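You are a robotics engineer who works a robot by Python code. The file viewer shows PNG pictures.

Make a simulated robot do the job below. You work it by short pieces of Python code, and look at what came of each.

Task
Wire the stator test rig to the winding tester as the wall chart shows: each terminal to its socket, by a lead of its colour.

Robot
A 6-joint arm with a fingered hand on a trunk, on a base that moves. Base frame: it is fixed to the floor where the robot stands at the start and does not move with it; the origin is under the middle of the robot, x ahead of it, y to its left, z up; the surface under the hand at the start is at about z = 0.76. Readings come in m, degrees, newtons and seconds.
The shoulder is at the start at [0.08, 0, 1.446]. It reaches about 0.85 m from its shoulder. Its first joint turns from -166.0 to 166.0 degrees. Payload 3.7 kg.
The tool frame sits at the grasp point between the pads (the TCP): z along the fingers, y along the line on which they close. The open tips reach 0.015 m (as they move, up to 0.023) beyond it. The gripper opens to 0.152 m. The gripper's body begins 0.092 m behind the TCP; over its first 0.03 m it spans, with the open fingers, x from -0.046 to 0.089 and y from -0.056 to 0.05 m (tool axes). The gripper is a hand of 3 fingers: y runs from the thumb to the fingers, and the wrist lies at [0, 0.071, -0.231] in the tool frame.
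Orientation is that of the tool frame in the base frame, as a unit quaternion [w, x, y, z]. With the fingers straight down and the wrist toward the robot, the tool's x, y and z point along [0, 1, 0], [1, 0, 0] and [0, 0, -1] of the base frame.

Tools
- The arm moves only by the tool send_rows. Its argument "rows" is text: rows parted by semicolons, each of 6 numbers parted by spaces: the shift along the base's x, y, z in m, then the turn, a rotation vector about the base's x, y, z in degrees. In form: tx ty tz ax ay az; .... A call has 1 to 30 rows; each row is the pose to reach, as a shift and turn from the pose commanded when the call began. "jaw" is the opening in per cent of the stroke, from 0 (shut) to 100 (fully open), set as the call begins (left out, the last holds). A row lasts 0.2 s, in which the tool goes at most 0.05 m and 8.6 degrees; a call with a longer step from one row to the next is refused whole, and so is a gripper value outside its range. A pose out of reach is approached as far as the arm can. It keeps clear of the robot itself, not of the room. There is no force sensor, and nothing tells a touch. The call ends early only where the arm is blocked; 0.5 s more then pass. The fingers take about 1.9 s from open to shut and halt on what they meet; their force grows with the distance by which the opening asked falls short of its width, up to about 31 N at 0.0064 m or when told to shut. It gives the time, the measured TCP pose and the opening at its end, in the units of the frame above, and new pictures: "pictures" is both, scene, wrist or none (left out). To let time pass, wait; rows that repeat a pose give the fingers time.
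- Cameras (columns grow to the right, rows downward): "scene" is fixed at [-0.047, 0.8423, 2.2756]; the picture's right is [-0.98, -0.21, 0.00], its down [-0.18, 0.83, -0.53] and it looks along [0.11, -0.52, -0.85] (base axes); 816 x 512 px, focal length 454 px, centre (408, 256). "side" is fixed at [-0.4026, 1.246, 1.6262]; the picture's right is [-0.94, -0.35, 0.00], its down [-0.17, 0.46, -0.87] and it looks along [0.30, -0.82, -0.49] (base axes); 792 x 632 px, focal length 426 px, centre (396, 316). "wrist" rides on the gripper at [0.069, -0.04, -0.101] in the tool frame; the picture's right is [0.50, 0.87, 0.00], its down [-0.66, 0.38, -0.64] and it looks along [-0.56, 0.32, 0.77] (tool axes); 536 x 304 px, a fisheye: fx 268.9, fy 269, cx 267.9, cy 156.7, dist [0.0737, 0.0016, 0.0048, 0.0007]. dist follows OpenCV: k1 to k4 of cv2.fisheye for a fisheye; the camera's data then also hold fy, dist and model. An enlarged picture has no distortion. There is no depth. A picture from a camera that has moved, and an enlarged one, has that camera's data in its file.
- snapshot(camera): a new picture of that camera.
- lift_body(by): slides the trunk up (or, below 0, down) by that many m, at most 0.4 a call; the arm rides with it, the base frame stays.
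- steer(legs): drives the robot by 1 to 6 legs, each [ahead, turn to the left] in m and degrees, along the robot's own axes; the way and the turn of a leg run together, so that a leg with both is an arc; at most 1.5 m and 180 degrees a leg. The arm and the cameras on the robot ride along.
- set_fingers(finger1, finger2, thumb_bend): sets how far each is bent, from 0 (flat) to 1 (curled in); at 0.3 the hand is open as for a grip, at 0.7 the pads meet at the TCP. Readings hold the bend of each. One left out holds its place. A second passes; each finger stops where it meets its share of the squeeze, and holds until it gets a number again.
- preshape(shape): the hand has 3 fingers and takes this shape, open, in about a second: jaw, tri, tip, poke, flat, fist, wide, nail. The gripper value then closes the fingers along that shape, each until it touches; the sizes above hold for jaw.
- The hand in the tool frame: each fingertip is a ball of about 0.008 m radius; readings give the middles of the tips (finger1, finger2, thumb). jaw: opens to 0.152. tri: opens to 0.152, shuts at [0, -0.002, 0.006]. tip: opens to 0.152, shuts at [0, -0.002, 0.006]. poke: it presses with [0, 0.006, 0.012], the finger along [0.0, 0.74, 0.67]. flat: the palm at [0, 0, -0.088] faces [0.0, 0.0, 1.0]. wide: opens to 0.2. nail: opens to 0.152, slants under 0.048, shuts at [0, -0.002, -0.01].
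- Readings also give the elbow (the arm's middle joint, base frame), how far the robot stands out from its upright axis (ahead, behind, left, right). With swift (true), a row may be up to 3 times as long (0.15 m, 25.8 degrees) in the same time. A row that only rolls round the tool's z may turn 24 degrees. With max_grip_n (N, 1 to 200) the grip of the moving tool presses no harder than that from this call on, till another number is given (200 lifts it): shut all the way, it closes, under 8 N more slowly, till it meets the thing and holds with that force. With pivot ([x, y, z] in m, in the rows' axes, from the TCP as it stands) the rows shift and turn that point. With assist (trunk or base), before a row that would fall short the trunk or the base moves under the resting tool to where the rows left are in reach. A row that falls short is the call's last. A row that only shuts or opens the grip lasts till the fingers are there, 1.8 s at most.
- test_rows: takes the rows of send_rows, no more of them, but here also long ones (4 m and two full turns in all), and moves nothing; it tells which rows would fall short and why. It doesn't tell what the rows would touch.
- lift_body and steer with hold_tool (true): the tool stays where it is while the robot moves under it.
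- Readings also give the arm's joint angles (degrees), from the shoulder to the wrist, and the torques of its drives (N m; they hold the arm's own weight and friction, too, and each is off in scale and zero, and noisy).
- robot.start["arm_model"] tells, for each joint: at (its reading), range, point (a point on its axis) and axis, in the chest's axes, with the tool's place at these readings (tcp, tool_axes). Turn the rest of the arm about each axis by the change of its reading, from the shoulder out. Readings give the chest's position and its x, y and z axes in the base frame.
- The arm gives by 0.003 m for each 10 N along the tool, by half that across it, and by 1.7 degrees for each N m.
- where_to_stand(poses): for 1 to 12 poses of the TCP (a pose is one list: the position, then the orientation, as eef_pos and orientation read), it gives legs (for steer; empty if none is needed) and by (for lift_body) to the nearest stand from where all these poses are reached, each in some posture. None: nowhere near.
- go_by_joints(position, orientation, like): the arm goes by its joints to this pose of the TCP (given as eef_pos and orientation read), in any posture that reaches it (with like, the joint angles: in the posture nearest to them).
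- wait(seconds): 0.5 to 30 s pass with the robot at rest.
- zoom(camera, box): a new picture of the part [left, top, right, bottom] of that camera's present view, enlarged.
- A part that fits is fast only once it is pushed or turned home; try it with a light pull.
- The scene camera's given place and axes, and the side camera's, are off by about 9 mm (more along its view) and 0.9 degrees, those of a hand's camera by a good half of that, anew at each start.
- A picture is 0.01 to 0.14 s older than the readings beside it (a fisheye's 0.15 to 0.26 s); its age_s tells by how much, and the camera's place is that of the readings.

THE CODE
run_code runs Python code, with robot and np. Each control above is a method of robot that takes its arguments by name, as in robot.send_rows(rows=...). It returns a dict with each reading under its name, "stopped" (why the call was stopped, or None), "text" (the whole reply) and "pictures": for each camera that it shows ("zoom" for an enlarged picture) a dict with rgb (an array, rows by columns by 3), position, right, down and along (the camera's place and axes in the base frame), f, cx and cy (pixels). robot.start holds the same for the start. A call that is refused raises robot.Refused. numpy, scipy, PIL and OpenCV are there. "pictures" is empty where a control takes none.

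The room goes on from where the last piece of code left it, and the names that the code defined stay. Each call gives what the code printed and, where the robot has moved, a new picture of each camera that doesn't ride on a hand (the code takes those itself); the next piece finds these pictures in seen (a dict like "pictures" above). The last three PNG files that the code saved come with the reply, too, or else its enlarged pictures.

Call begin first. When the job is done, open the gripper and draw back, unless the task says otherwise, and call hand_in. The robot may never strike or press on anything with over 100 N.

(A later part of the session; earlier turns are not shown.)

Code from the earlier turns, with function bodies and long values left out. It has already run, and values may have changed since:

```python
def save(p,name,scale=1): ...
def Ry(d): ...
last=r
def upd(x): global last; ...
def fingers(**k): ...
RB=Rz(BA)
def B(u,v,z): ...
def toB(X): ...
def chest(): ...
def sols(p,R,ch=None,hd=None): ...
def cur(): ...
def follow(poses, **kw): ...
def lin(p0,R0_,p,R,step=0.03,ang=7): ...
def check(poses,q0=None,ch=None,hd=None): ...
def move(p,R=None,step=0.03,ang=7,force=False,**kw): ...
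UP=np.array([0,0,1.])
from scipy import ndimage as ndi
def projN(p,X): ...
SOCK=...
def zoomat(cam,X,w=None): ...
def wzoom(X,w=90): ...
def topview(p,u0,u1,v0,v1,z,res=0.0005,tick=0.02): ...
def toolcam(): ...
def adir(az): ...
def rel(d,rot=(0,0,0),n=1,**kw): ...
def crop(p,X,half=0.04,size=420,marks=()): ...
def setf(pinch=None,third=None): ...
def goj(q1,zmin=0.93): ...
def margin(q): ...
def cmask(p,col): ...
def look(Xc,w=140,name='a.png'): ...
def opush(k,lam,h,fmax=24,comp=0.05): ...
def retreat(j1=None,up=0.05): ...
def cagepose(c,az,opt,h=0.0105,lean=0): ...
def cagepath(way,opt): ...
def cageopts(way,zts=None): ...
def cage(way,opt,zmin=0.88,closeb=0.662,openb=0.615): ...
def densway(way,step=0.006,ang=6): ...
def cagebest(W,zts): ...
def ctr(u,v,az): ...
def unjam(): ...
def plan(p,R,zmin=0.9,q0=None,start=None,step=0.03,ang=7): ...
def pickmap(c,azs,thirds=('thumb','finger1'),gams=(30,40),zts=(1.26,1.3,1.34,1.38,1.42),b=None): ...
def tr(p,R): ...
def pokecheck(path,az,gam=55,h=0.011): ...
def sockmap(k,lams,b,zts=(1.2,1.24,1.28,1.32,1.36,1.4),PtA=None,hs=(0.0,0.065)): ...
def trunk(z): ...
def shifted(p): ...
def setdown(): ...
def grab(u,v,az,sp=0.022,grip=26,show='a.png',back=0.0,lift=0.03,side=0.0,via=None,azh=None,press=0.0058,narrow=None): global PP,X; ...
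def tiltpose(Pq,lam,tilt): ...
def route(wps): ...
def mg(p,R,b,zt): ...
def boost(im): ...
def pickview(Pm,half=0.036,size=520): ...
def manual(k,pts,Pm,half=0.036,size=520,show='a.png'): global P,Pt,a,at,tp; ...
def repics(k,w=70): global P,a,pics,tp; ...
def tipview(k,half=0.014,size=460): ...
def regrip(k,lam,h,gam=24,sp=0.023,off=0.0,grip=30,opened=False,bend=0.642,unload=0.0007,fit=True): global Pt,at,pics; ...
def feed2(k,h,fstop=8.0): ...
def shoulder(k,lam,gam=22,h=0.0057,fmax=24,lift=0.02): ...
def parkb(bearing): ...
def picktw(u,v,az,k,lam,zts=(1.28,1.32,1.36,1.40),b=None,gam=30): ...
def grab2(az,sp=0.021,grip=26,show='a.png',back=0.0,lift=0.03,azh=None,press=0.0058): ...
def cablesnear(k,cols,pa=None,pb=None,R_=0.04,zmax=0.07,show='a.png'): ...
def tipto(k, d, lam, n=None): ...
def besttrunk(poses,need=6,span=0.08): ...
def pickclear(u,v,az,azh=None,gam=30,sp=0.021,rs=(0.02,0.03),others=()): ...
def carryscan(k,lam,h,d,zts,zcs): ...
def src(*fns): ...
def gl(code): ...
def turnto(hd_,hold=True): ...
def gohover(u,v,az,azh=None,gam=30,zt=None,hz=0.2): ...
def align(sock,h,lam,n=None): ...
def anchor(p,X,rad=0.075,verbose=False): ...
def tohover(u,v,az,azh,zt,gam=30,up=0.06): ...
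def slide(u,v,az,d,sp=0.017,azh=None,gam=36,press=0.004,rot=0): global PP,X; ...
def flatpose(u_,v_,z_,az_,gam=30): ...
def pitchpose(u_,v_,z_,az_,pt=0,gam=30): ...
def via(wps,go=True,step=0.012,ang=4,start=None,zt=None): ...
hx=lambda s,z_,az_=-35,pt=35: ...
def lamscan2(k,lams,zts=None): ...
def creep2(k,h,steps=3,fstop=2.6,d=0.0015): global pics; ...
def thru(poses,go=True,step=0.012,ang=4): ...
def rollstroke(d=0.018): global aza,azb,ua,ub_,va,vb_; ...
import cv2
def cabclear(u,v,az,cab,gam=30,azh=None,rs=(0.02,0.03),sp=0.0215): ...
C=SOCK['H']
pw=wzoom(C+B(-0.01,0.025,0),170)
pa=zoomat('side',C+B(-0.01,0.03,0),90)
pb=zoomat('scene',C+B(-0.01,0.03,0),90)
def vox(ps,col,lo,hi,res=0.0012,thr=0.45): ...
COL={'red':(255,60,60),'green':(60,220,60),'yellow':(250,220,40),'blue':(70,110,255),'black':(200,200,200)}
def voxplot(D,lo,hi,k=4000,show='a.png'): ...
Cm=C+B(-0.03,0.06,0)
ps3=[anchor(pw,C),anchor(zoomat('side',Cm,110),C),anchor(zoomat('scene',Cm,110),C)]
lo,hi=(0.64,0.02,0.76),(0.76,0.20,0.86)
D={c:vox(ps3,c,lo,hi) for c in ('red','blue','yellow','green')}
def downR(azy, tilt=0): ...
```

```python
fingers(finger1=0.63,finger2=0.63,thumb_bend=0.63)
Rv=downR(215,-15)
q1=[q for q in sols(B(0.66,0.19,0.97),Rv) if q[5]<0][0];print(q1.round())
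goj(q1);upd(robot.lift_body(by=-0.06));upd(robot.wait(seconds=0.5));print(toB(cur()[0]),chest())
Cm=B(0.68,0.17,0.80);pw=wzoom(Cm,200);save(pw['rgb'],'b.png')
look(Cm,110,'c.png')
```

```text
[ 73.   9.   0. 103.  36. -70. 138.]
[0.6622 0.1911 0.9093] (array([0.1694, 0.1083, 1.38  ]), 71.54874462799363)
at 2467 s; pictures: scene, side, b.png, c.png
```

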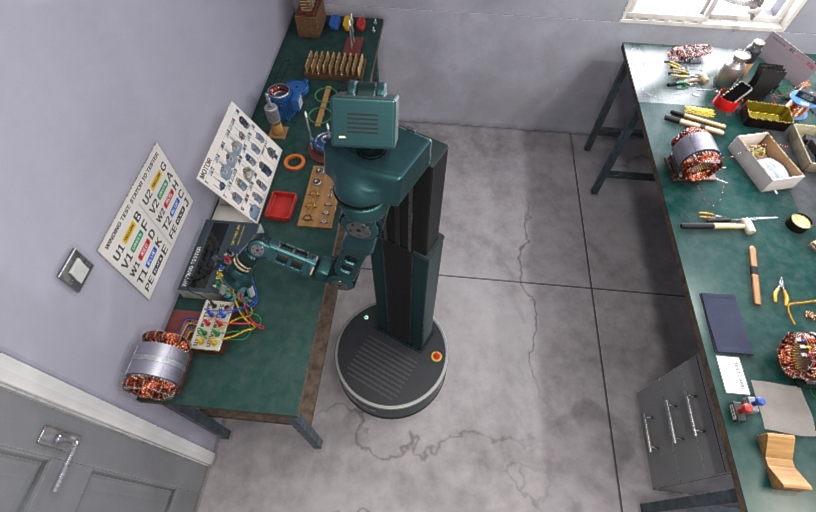

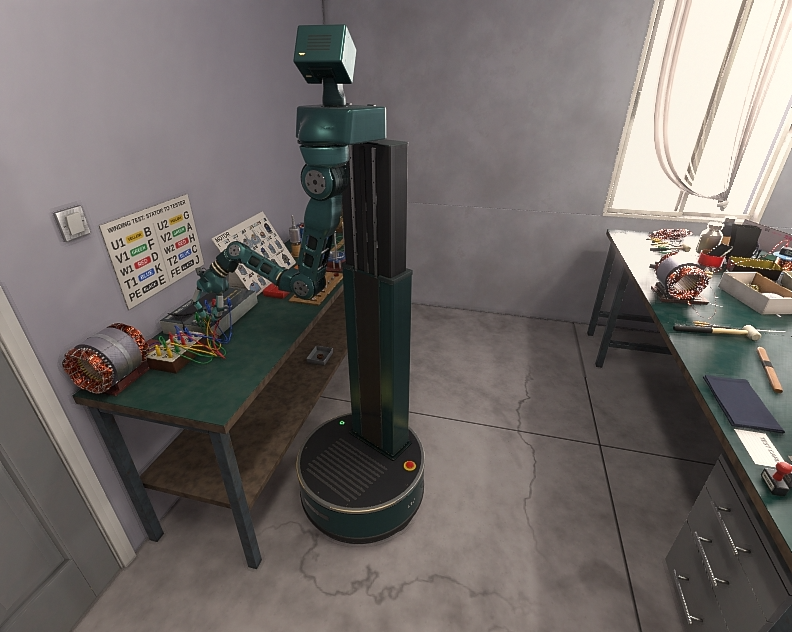

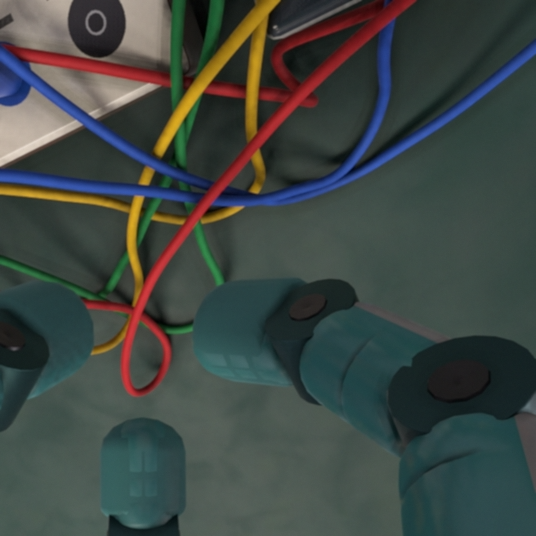

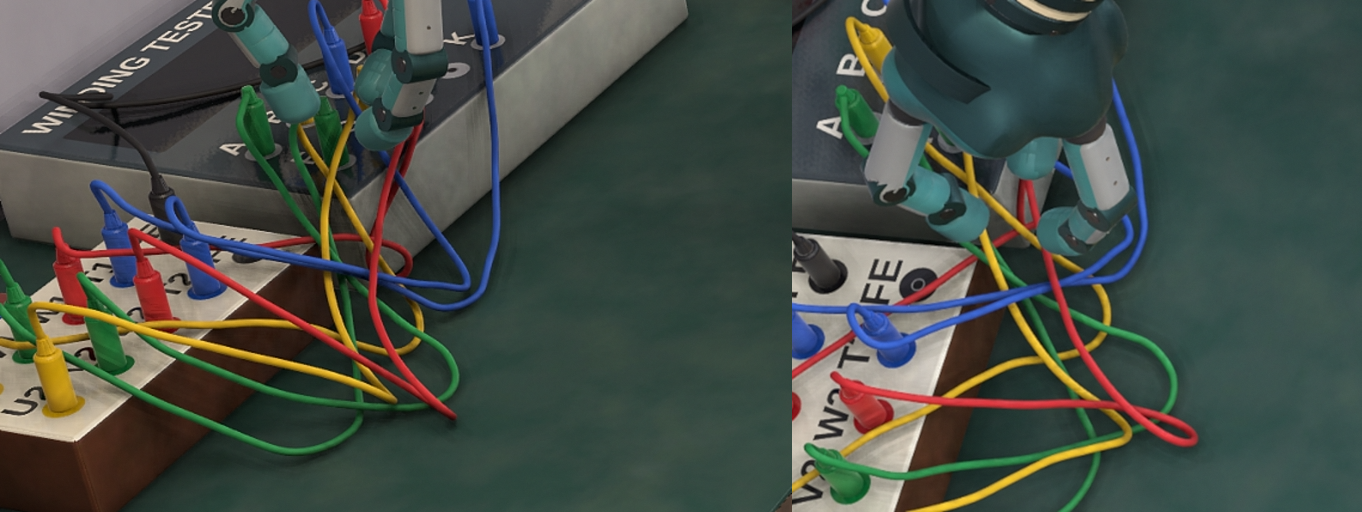

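```python
ps3=[anchor(pw,SOCK['FE']),anchor(zoomat('side',Cm,110),SOCK['FE']),anchor(zoomat('scene',Cm,110),SOCK['FE'])];print([p['anch'] for p in ps3])
lo,hi=(0.59,0.10,0.758),(0.74,0.28,0.85)
D={c:vox(ps3,c,lo,hi,thr=0.4) for c in ('red','blue','yellow','green')};voxplot(D,lo,hi)
```

```text
[0, 1, 4]
at 2467 s; pictures: a.png
```

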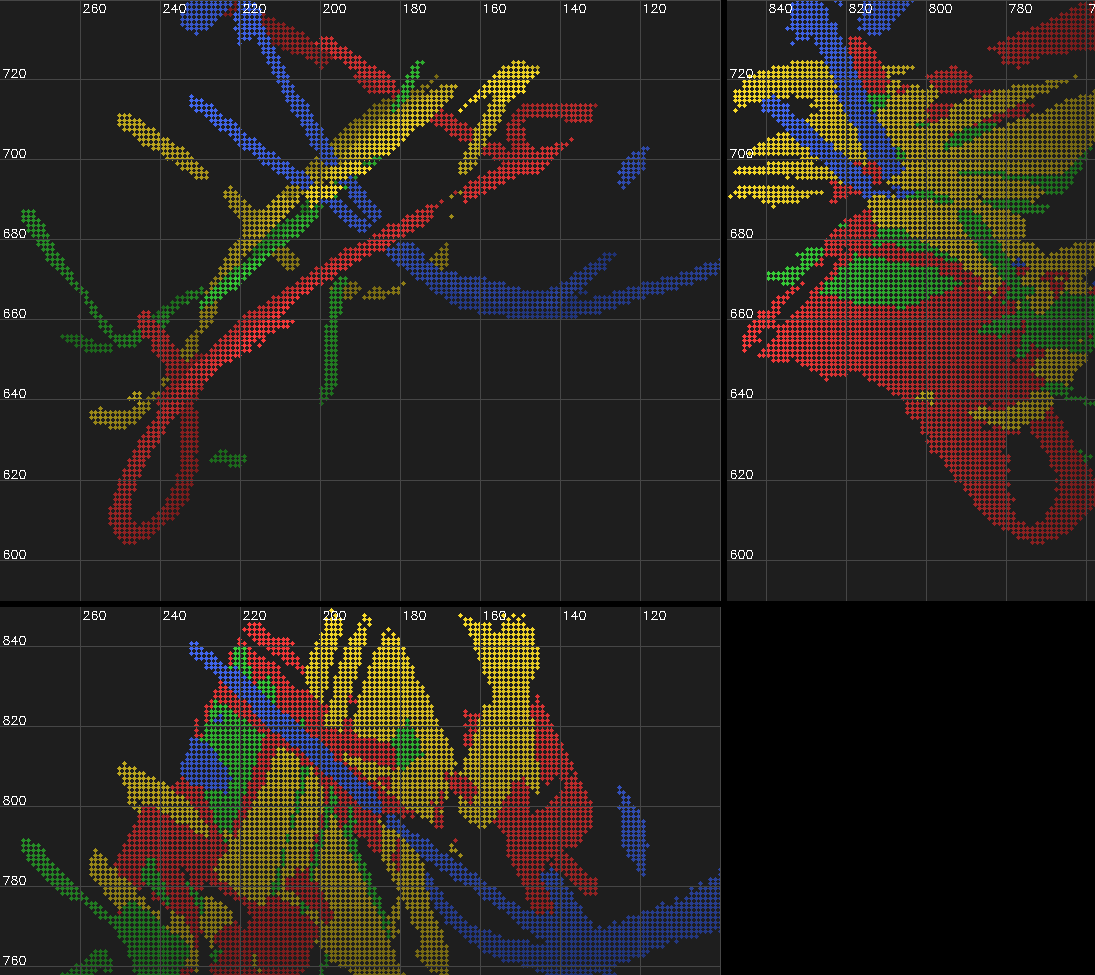

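```python
pw1=ps3[0]
move(B(0.63,0.13,0.90),downR(160,-15));upd(robot.wait(seconds=0.5));print(last['joint angles'])
Cm=B(0.67,0.20,0.795);pw2=wzoom(Cm,220);save(pw2['rgb'],'b.png');print(toB(np.array(pw2['position'])),toB(np.array(pw1['position'])))
ps4=[pw1,pw2,ps3[2]]
D={c:vox(ps4,c,lo,hi,thr=0.35) for c in ('red','blue','yellow','green')};voxplot(D,lo,hi)
```

```text
Traceback (most recent call last):
  File "code389", line 2, in <module>
    move(B(0.63,0.13,0.90),downR(160,-15));upd(robot.wait(seconds=0.5));print(last['joint angles'])
    ~~~~^^^^^^^^^^^^^^^^^^^^^^^^^^^^^^^^^^
  File "code10", line 56, in move
    if not c['ok'] and not force: raise Exception('move refused '+str(c))
                                  ^^^^^^^^^^^^^^^^^^^^^^^^^^^^^^^^^^^^^^^
Exception: move refused {'ok': np.False_, 'margin': np.float64(-31.9), 'clear': (0.16591919615999104, 'tester', 0), 'jump': 9, 'q': array([ 62.7,   0.9,   0. , 111. , -21. , -60.8, 203.9])}
at 2467 s; pictures: none, as the robot has not moved
```

```python
move(B(0.635,0.20,0.90),downR(300,-10));upd(robot.wait(seconds=0.5));print(last['joint angles'])
Cm=B(0.67,0.20,0.795);pw2=wzoom(Cm,220);save(pw2['rgb'],'b.png');print(toB(np.array(pw2['position'])),toB(np.array(pw1['position'])))
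ps4=[pw1,pw2,ps3[2]]
D={c:vox(ps4,c,lo,hi,thr=0.35) for c in ('red','blue','yellow','green')};voxplot(D,lo,hi)
```

```text
Traceback (most recent call last):
  File "code390", line 1, in <module>
    move(B(0.635,0.20,0.90),downR(300,-10));upd(robot.wait(seconds=0.5));print(last['joint angles'])
    ~~~~^^^^^^^^^^^^^^^^^^^^^^^^^^^^^^^^^^^
  File "code10", line 56, in move
    if not c['ok'] and not force: raise Exception('move refused '+str(c))
                                  ^^^^^^^^^^^^^^^^^^^^^^^^^^^^^^^^^^^^^^^
Exception: move refused {'ok': np.False_, 'margin': np.float64(-8.0), 'clear': (0.157284514161578, 'tester', 0), 'jump': 7, 'q': array([  71.9,   33. ,    0. ,   65.1,   47. , -123. ,   71. ])}
at 2467 s; pictures: none, as the robot has not moved
```

```python
move(B(0.60,0.165,0.88),downR(235,-10));upd(robot.wait(seconds=0.5));print(last['joint angles'])
Cm=B(0.67,0.20,0.795);pw2=wzoom(Cm,220);save(pw2['rgb'],'b.png');print(toB(np.array(pw2['position'])),toB(np.array(pw1['position'])))
ps4=[pw1,pw2,ps3[2]]
D={c:vox(ps4,c,lo,hi,thr=0.35) for c in ('red','blue','yellow','green')};voxplot(D,lo,hi)
```

```text
[80.3, 7.1, 0.0, 101.4, 46.2, -87.5, 116.9]
[0.6707 0.1419 0.9894] [0.7131 0.1421 1.0203]
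at 2468 s; pictures: scene, side, b.png, a.png
```

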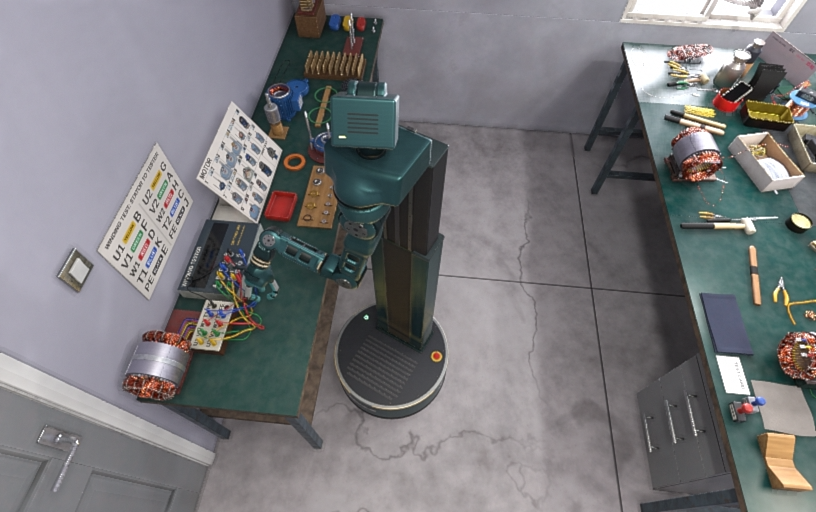

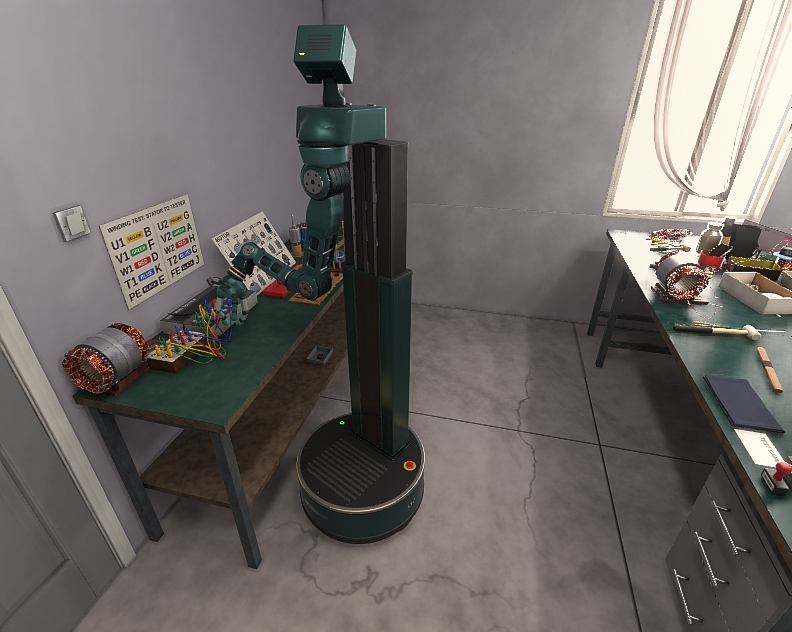

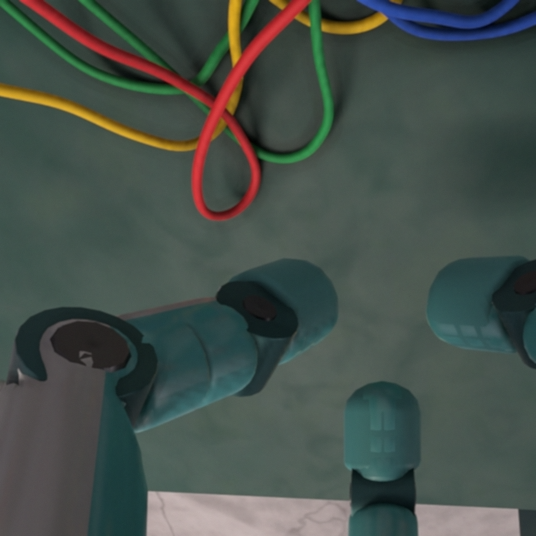

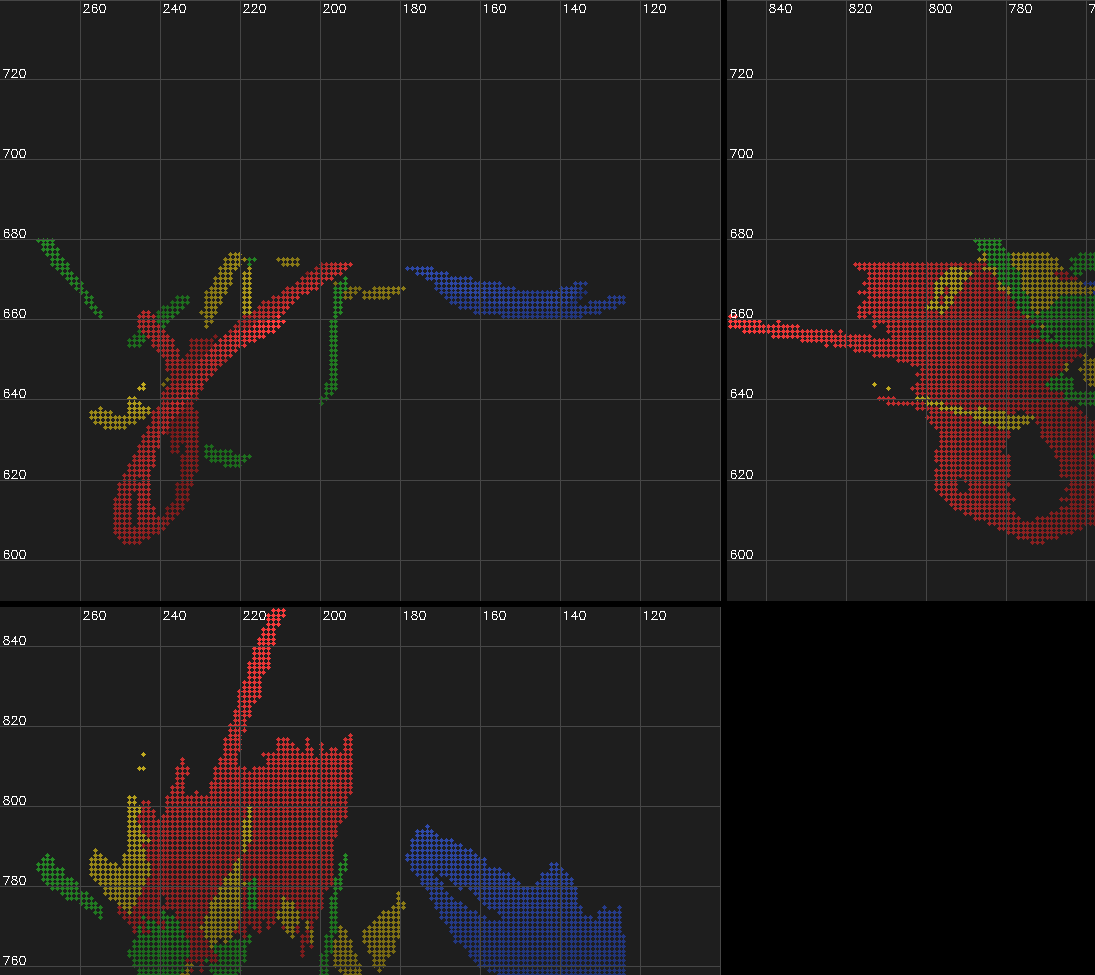

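```python
fingers(finger1=0.64,finger2=0.64,thumb_bend=0.64);print(last['fingertips'])
Rv=downR(214,-10);Gc=np.array([0,-0.0055,0.006]);Xc=B(0.666,0.205,0.796)
move(Xc+UP*0.08-Rv@Gc,Rv);move(Xc+UP*0.022-Rv@Gc,Rv,step=0.012);upd(robot.wait(seconds=0.5))
e=toolcam()[0]+toolcam()[1]@Gc-Xc;print(toB(e)*1000,last['joint angles'])
save(np.hstack([crop(p,Xc,0.045,460,[Xc]) for p in (wzoom(Xc,170),zoomat('side',Xc),zoomat('scene',Xc))]),'a.png')
```

```text
[[0.0168, 0.0107, 0.0062], [-0.0165, 0.0096, 0.0052], [-0.0008, -0.0201, 0.0065]]
[-0.3157  0.1334 20.8334] [69.0, 9.5, 0.0, 85.4, 34.7, -56.5, 132.8]
at 2472 s; pictures: scene, side, a.png
```

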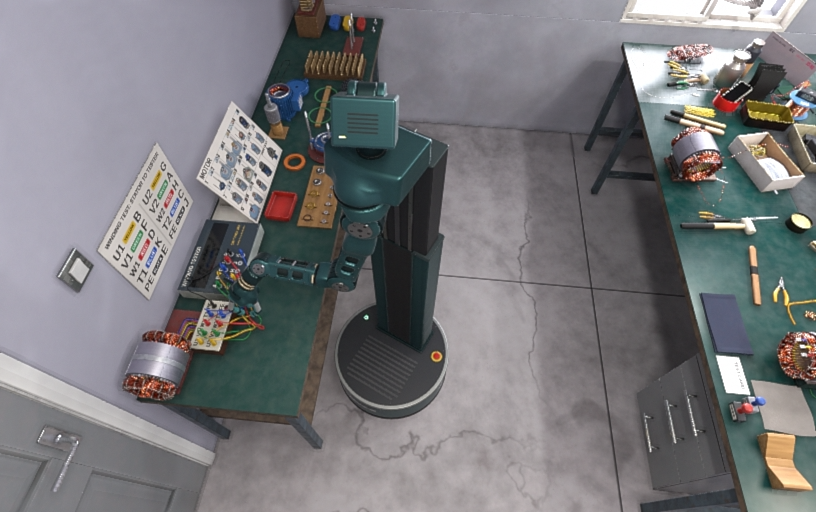

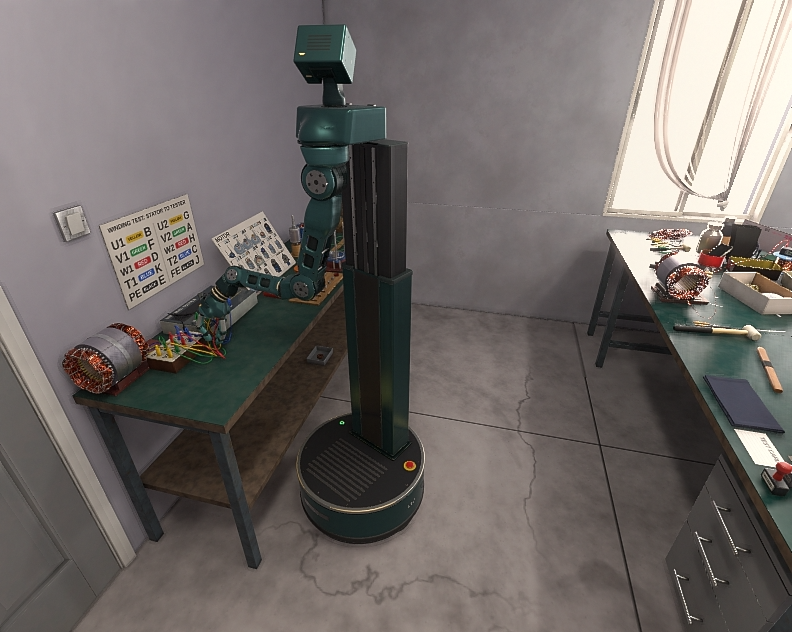

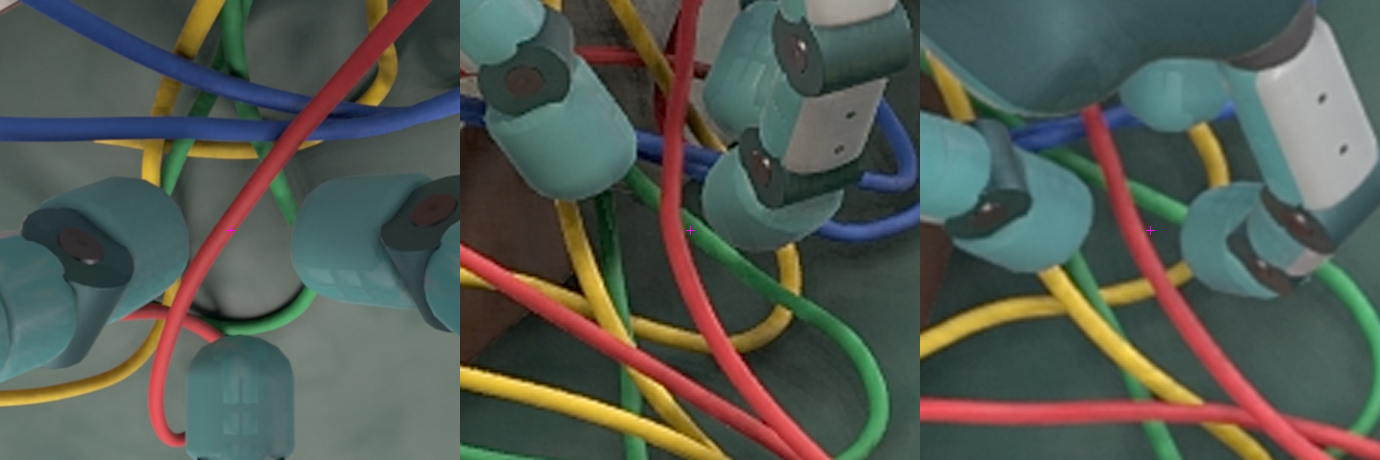

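```python
rel(B(0.0012,0.0008,-0.0215),n=4);upd(robot.wait(seconds=0.5))
e=toolcam()[0]+toolcam()[1]@Gc-Xc;print(toB(e)*1000)
im0=np.hstack([crop(p,Xc,0.04,400,[Xc]) for p in (wzoom(Xc,170),zoomat('side',Xc),zoomat('scene',Xc))])
rel([0,0,0],max_grip_n=12)
fingers(finger1=0.72,finger2=0.72,thumb_bend=0.72);upd(robot.wait(seconds=0.5));print(last['bend'],last['fingertips'])
im1=np.hstack([crop(p,Xc,0.04,400,[Xc]) for p in (wzoom(Xc,170),zoomat('side',Xc),zoomat('scene',Xc))])
save(np.vstack([im0,im1]),'a.png')
```

```text
[ 2.3179  0.7168 -0.7536]
[0.7, 0.7, 0.7] [[0.007, 0.003, 0.0055], [-0.0075, 0.0037, 0.0059], [0.0, -0.006, 0.0054]]
at 2476 s; pictures: scene, side, a.png
```

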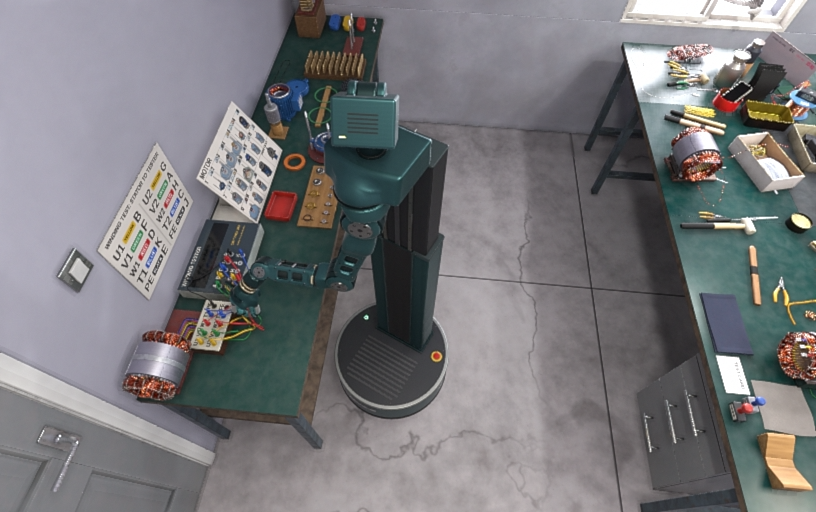

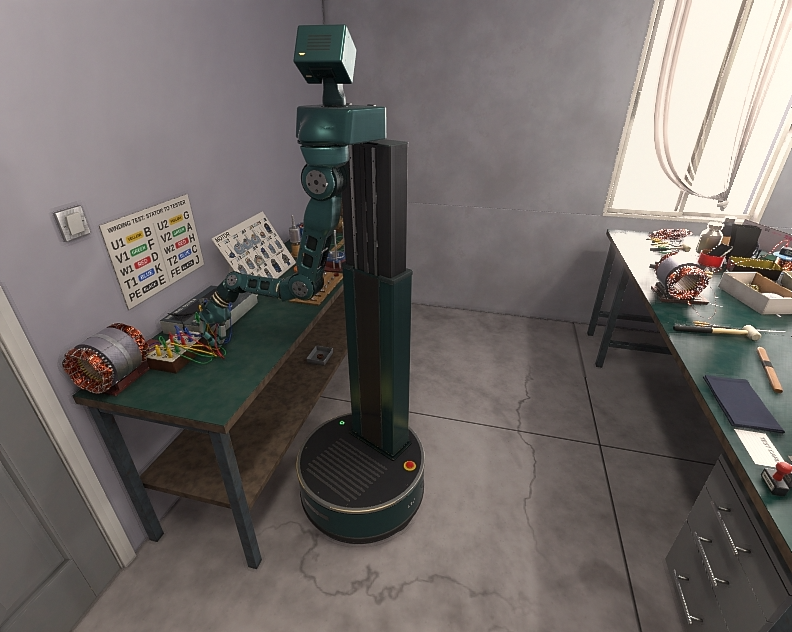

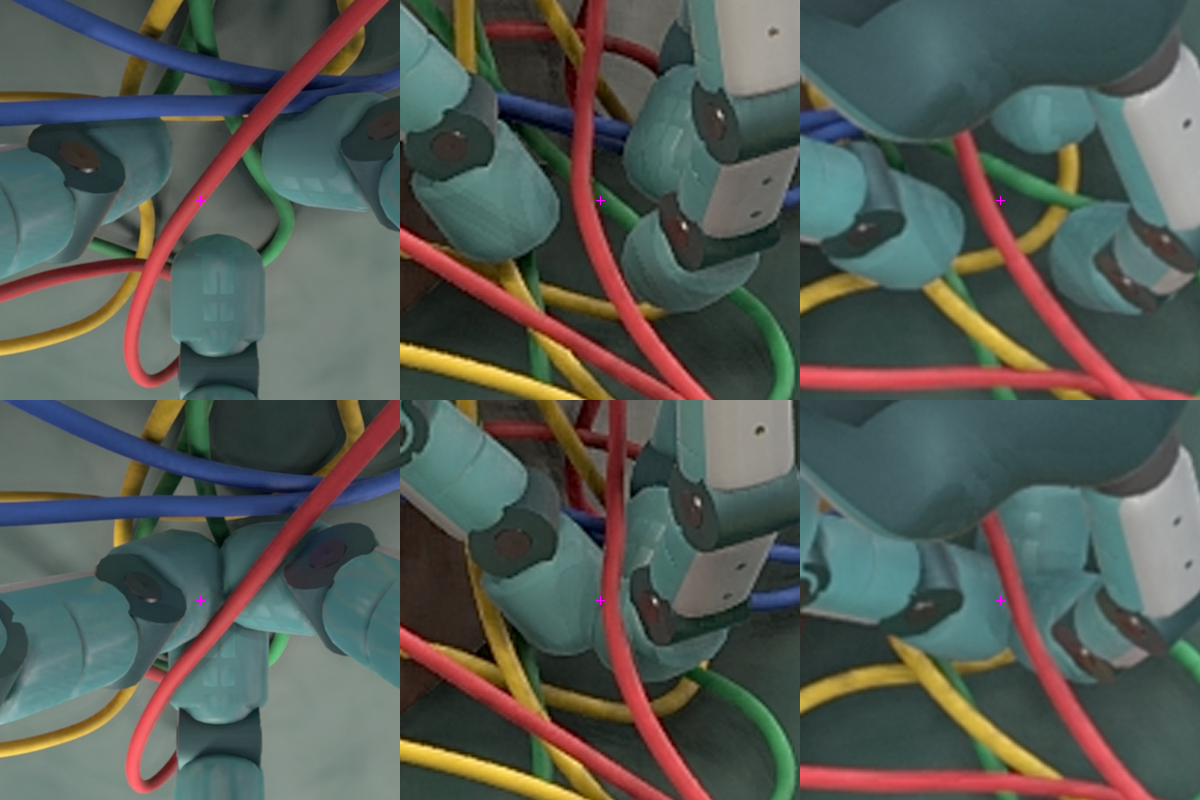

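```python
fingers(finger1=0.645,finger2=0.645,thumb_bend=0.645)
rel(B(0.001,0.001,0.007),n=2);upd(robot.wait(seconds=0.5))
Xc=toolcam()[0]+toolcam()[1]@Gc;print(toB(Xc))
im0=np.hstack([crop(p,Xc,0.04,400,[Xc]) for p in (wzoom(Xc,170),zoomat('side',Xc),zoomat('scene',Xc))])
fingers(finger1=0.72,finger2=0.72,thumb_bend=0.72);upd(robot.wait(seconds=0.5));print(last['bend'],last['fingertips'])
im1=np.hstack([crop(p,Xc,0.04,400,[Xc]) for p in (wzoom(Xc,170),zoomat('side',Xc),zoomat('scene',Xc))])
save(np.vstack([im0,im1]),'a.png')
```

```text
[0.6678 0.209  0.8016]
[0.7, 0.69, 0.7] [[0.0077, 0.0055, 0.0058], [-0.0089, 0.0049, 0.006], [-0.0001, -0.0073, 0.0057]]
at 2480 s; pictures: scene, side, a.png
```

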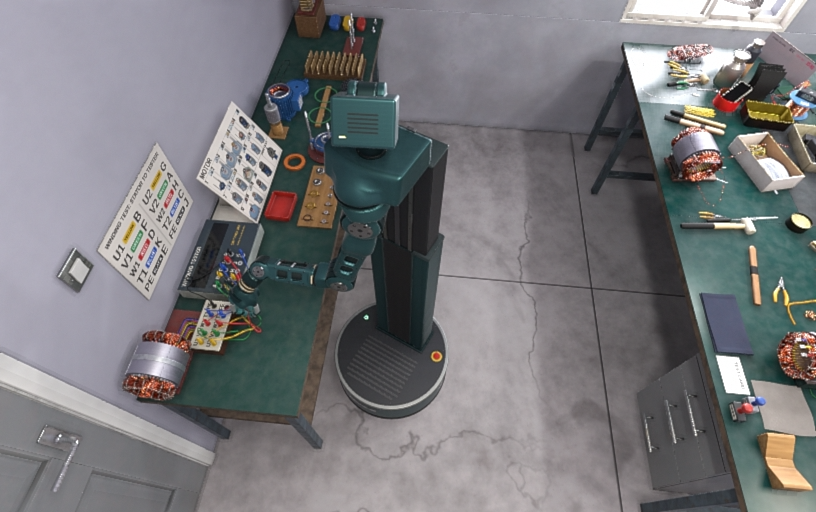

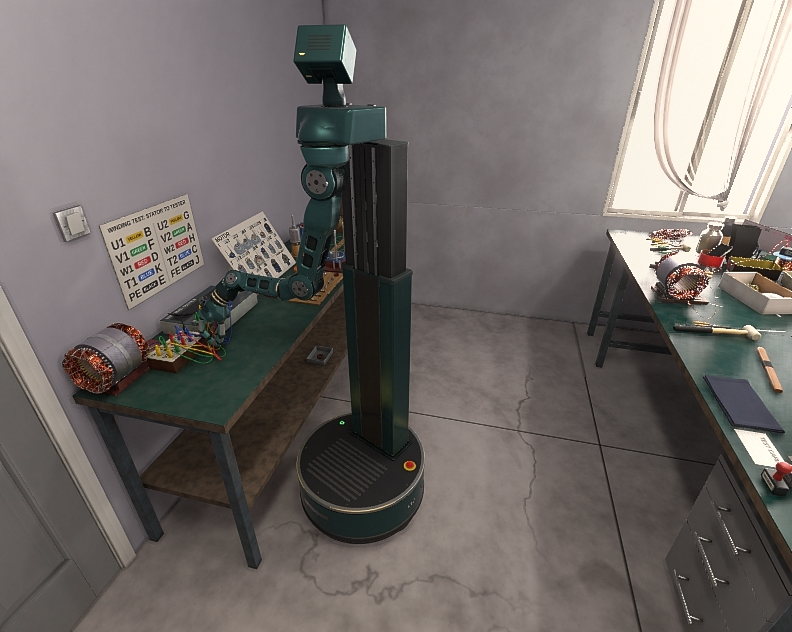

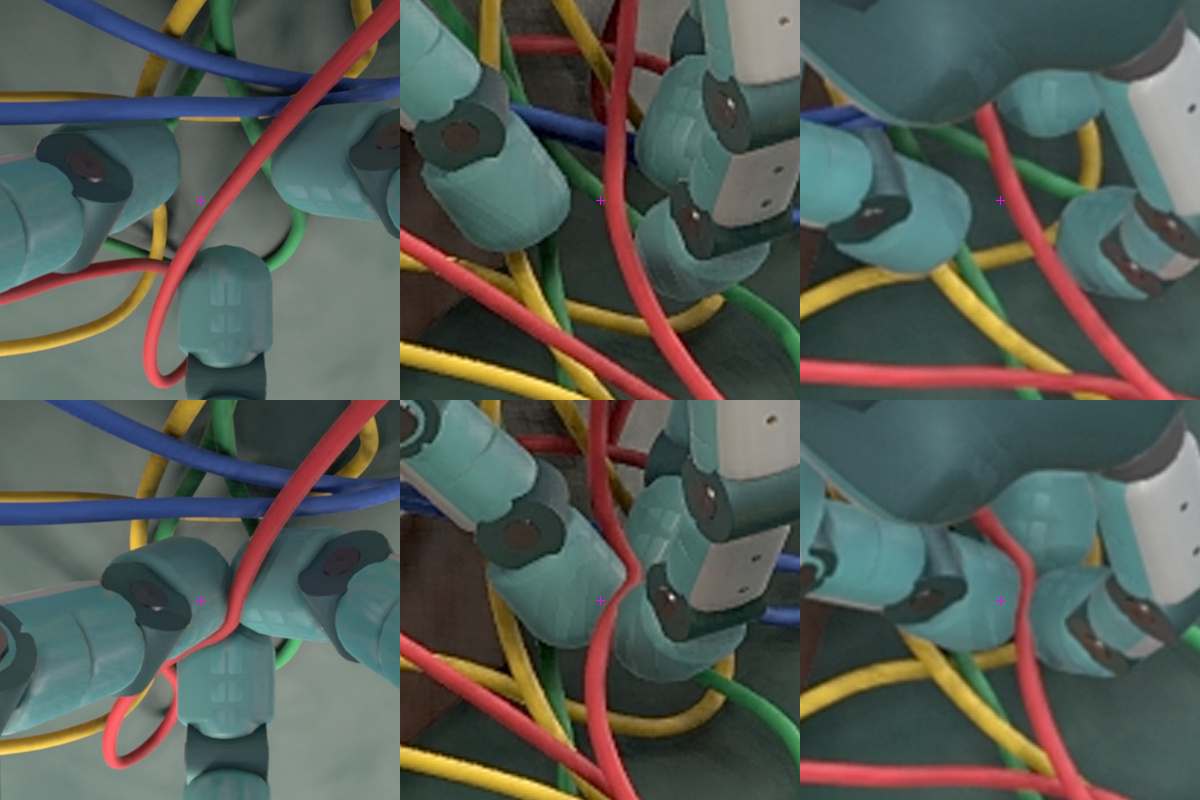

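```python
def gpath(pts,R=None,go=True,step=0.01):
    p_,R_=cur();R=R_ if R is None else R;cc=[]
    for w in pts:
        pn=B(*w)-R@Gc;cc+=lin(p_,R_,pn,R,step,4);p_,R_=pn,R
    ck=check(cc);print(ck)
    if go:
        if not ck['ok']: raise Exception('gpath refused')
        follow(cc);upd(robot.wait(seconds=0.5));print(last['bend'],toB(cur()[0]))
upd(robot.lift_body(by=0.05));upd(robot.wait(seconds=0.5))
gpath([(0.68,0.178,0.90),(0.692,0.145,0.93),(0.703,0.118,0.955)])
look(B(0.71,0.11,0.86),130,'a.png')
```

```text
{'ok': np.True_, 'margin': np.float64(38.5), 'clear': (0.1244329274102679, 'tester', 0), 'jump': 2, 'q': array([ 80.8,  19.9,   0. ,  90. ,  37.5, -75.3, 132.3])}
[0.7, 0.69, 0.7] [0.6972 0.115  0.9571]
at 2486 s; pictures: scene, side, a.png
```

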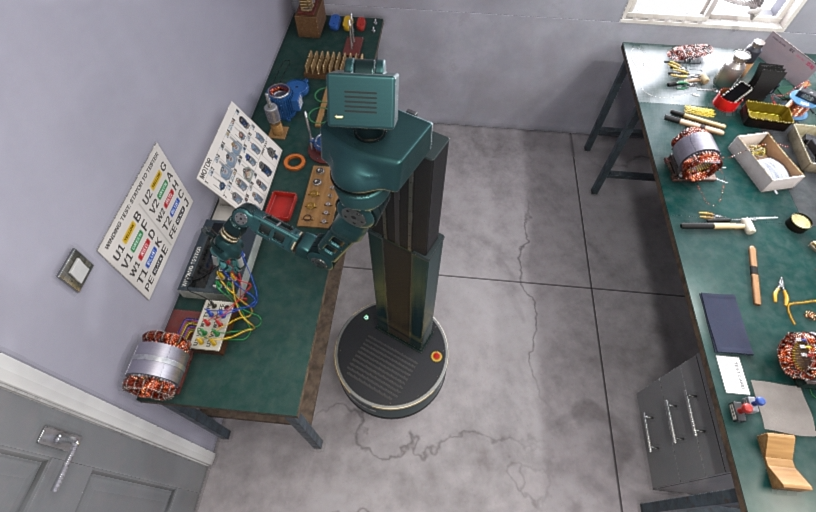

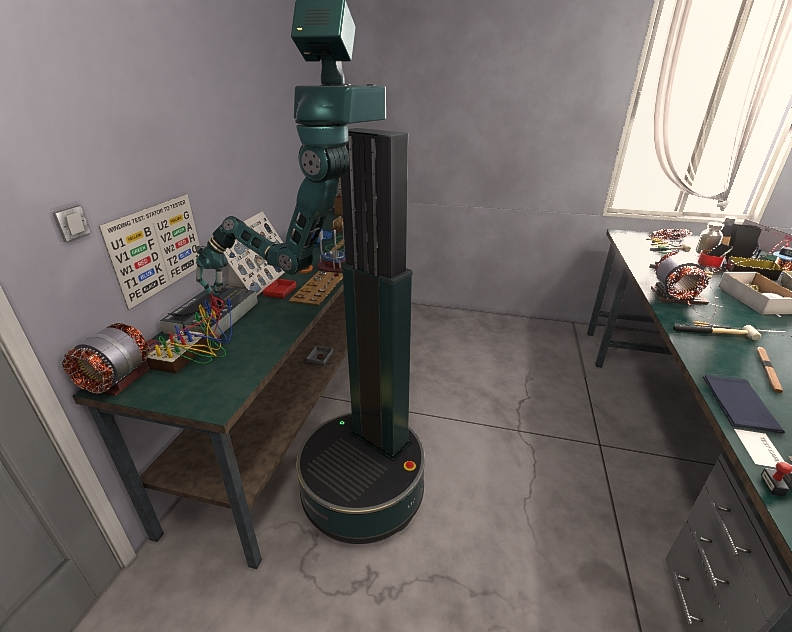

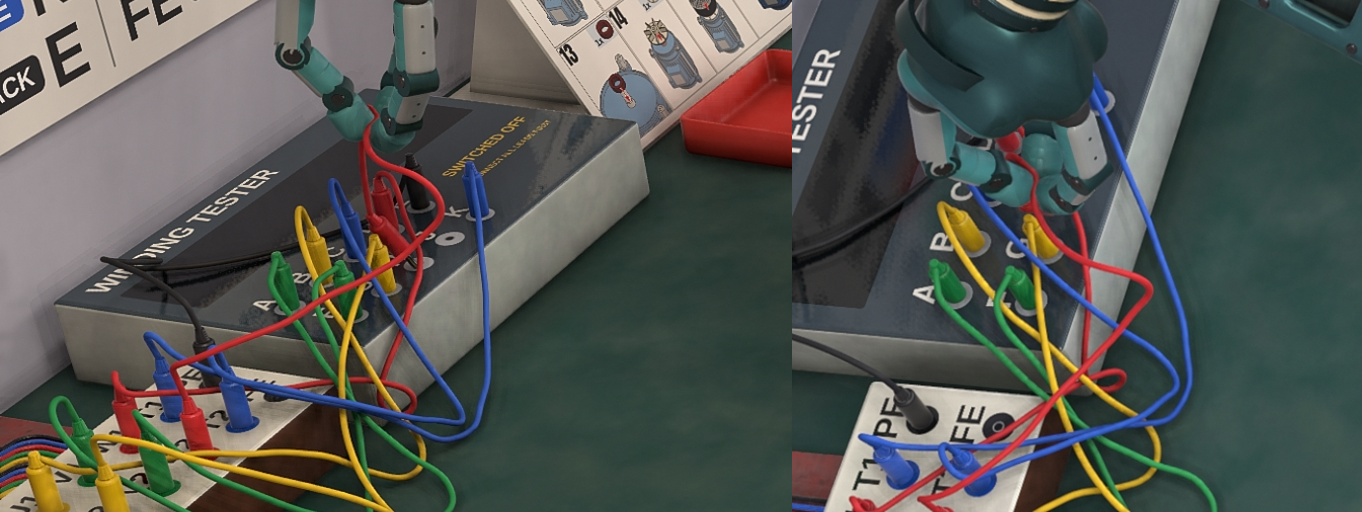

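```python
gpath([(0.705,0.105,0.998),(0.68,0.10,1.005),(0.60,0.075,0.99)])
upd(robot.wait(seconds=1.5))
look(B(0.64,0.10,0.87),150,'a.png')
```

```text
{'ok': np.True_, 'margin': np.float64(22.6), 'clear': (0.17996452813311273, 'wall', 1), 'jump': 2, 'q': array([ 93. ,   9.1,   0. , 114. ,  43. , -92.4, 132.4])}
[0.7, 0.69, 0.7] [0.593  0.072  0.9979]
at 2492 s; pictures: scene, side, a.png
```

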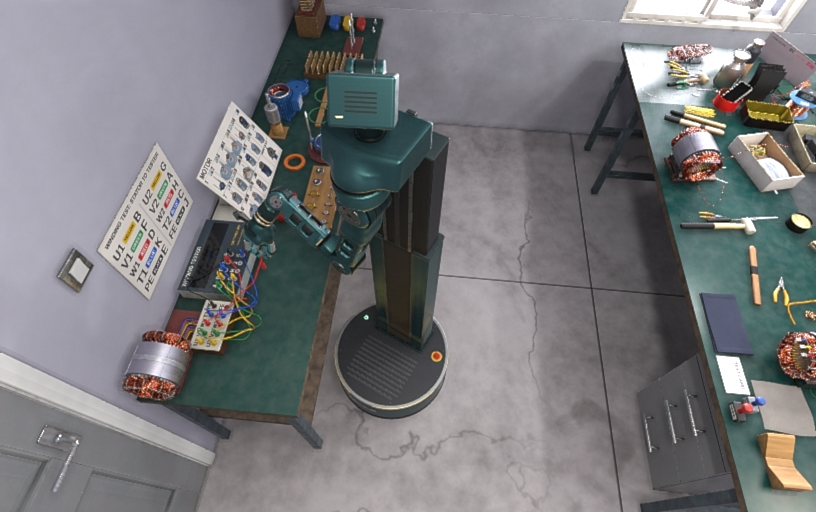

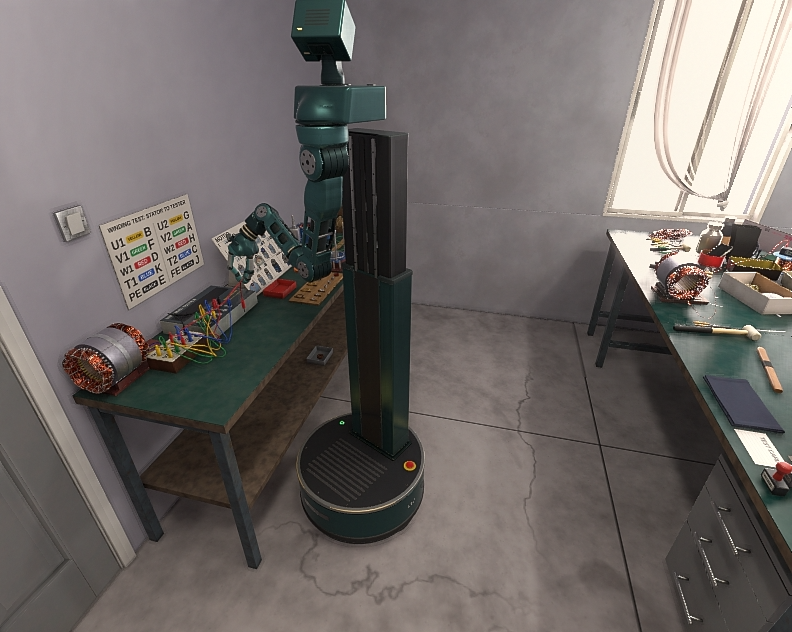

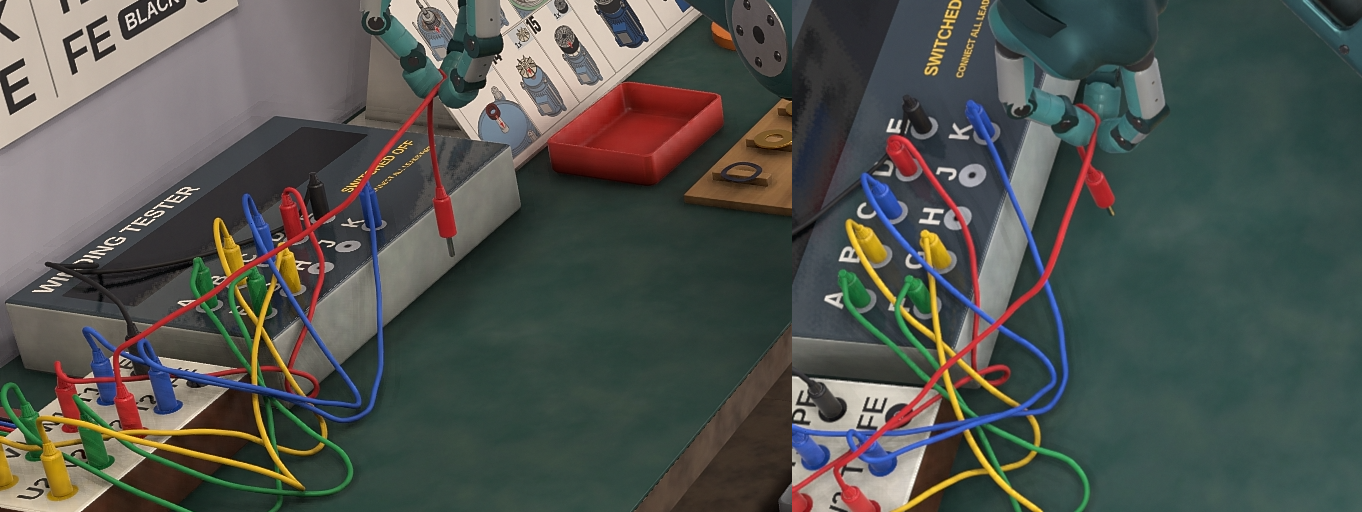

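```python
upd(robot.lift_body(by=-0.06));upd(robot.wait(seconds=0.5))
gpath([(0.60,0.06,0.915)],step=0.006)
upd(robot.wait(seconds=1))
look(B(0.62,0.06,0.82),110,'a.png')
```

```text
{'ok': np.True_, 'margin': np.float64(22.7), 'clear': (0.20303868157631727, 'tester', 0), 'jump': 1, 'q': array([ 95.4,   9.1,   0. , 109.7,  44.1, -90.7, 127.9])}
[0.7, 0.69, 0.7] [0.5936 0.0568 0.9205]
at 2497 s; pictures: scene, side, a.png
```

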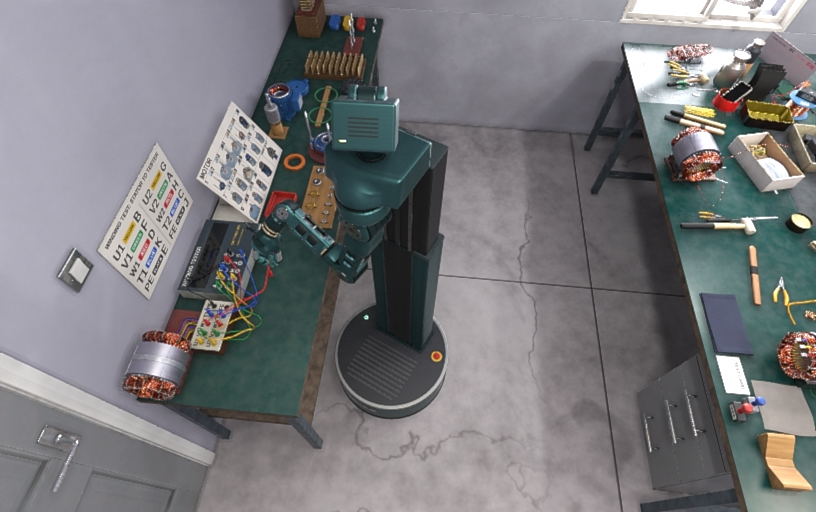

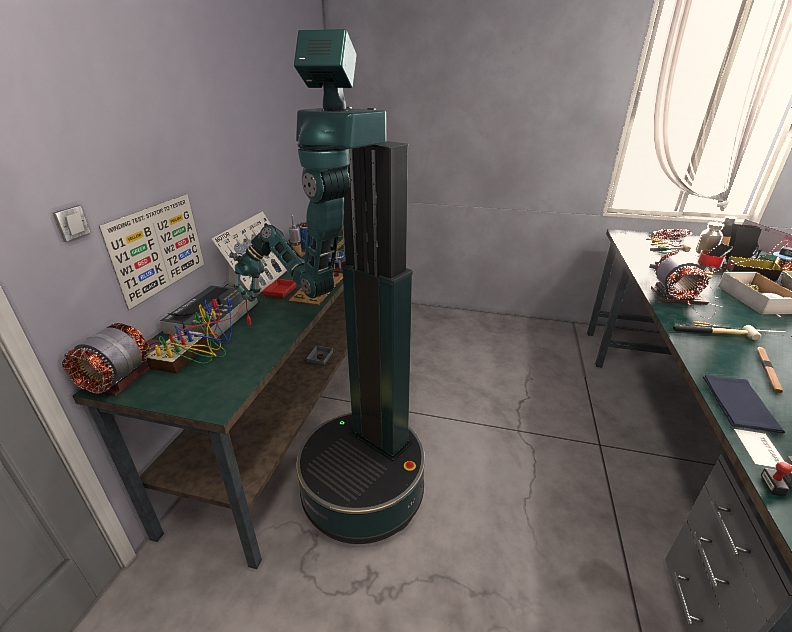

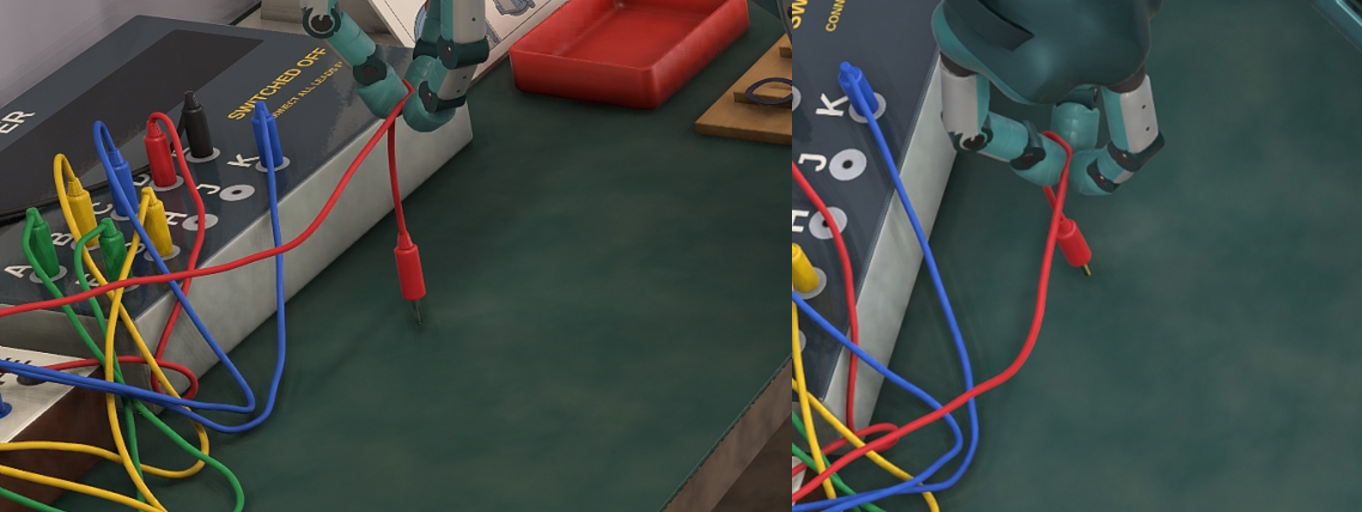

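```python
gpath([(0.594,0.076,0.903),(0.569,0.112,0.878),(0.548,0.142,0.840),(0.534,0.163,0.797),(0.531,0.168,0.779)],step=0.008)
fingers(finger1=0.63,finger2=0.63,thumb_bend=0.63);upd(robot.wait(seconds=0.5))
rel(UP*0.06,n=5);upd(robot.lift_body(by=0.06));upd(robot.wait(seconds=0.5))
look(B(0.62,0.10,0.78),130,'a.png')
```

```text
{'ok': np.True_, 'margin': np.float64(25.0), 'clear': (0.085976428253913, 'table', 0), 'jump': 1, 'q': array([ 80.6, -11.5,   0. , 102.4,  42.4, -60.5, 119.3])}
[0.7, 0.69, 0.7] [0.5255 0.1643 0.7835]
at 2510 s; pictures: scene, side, a.png
```

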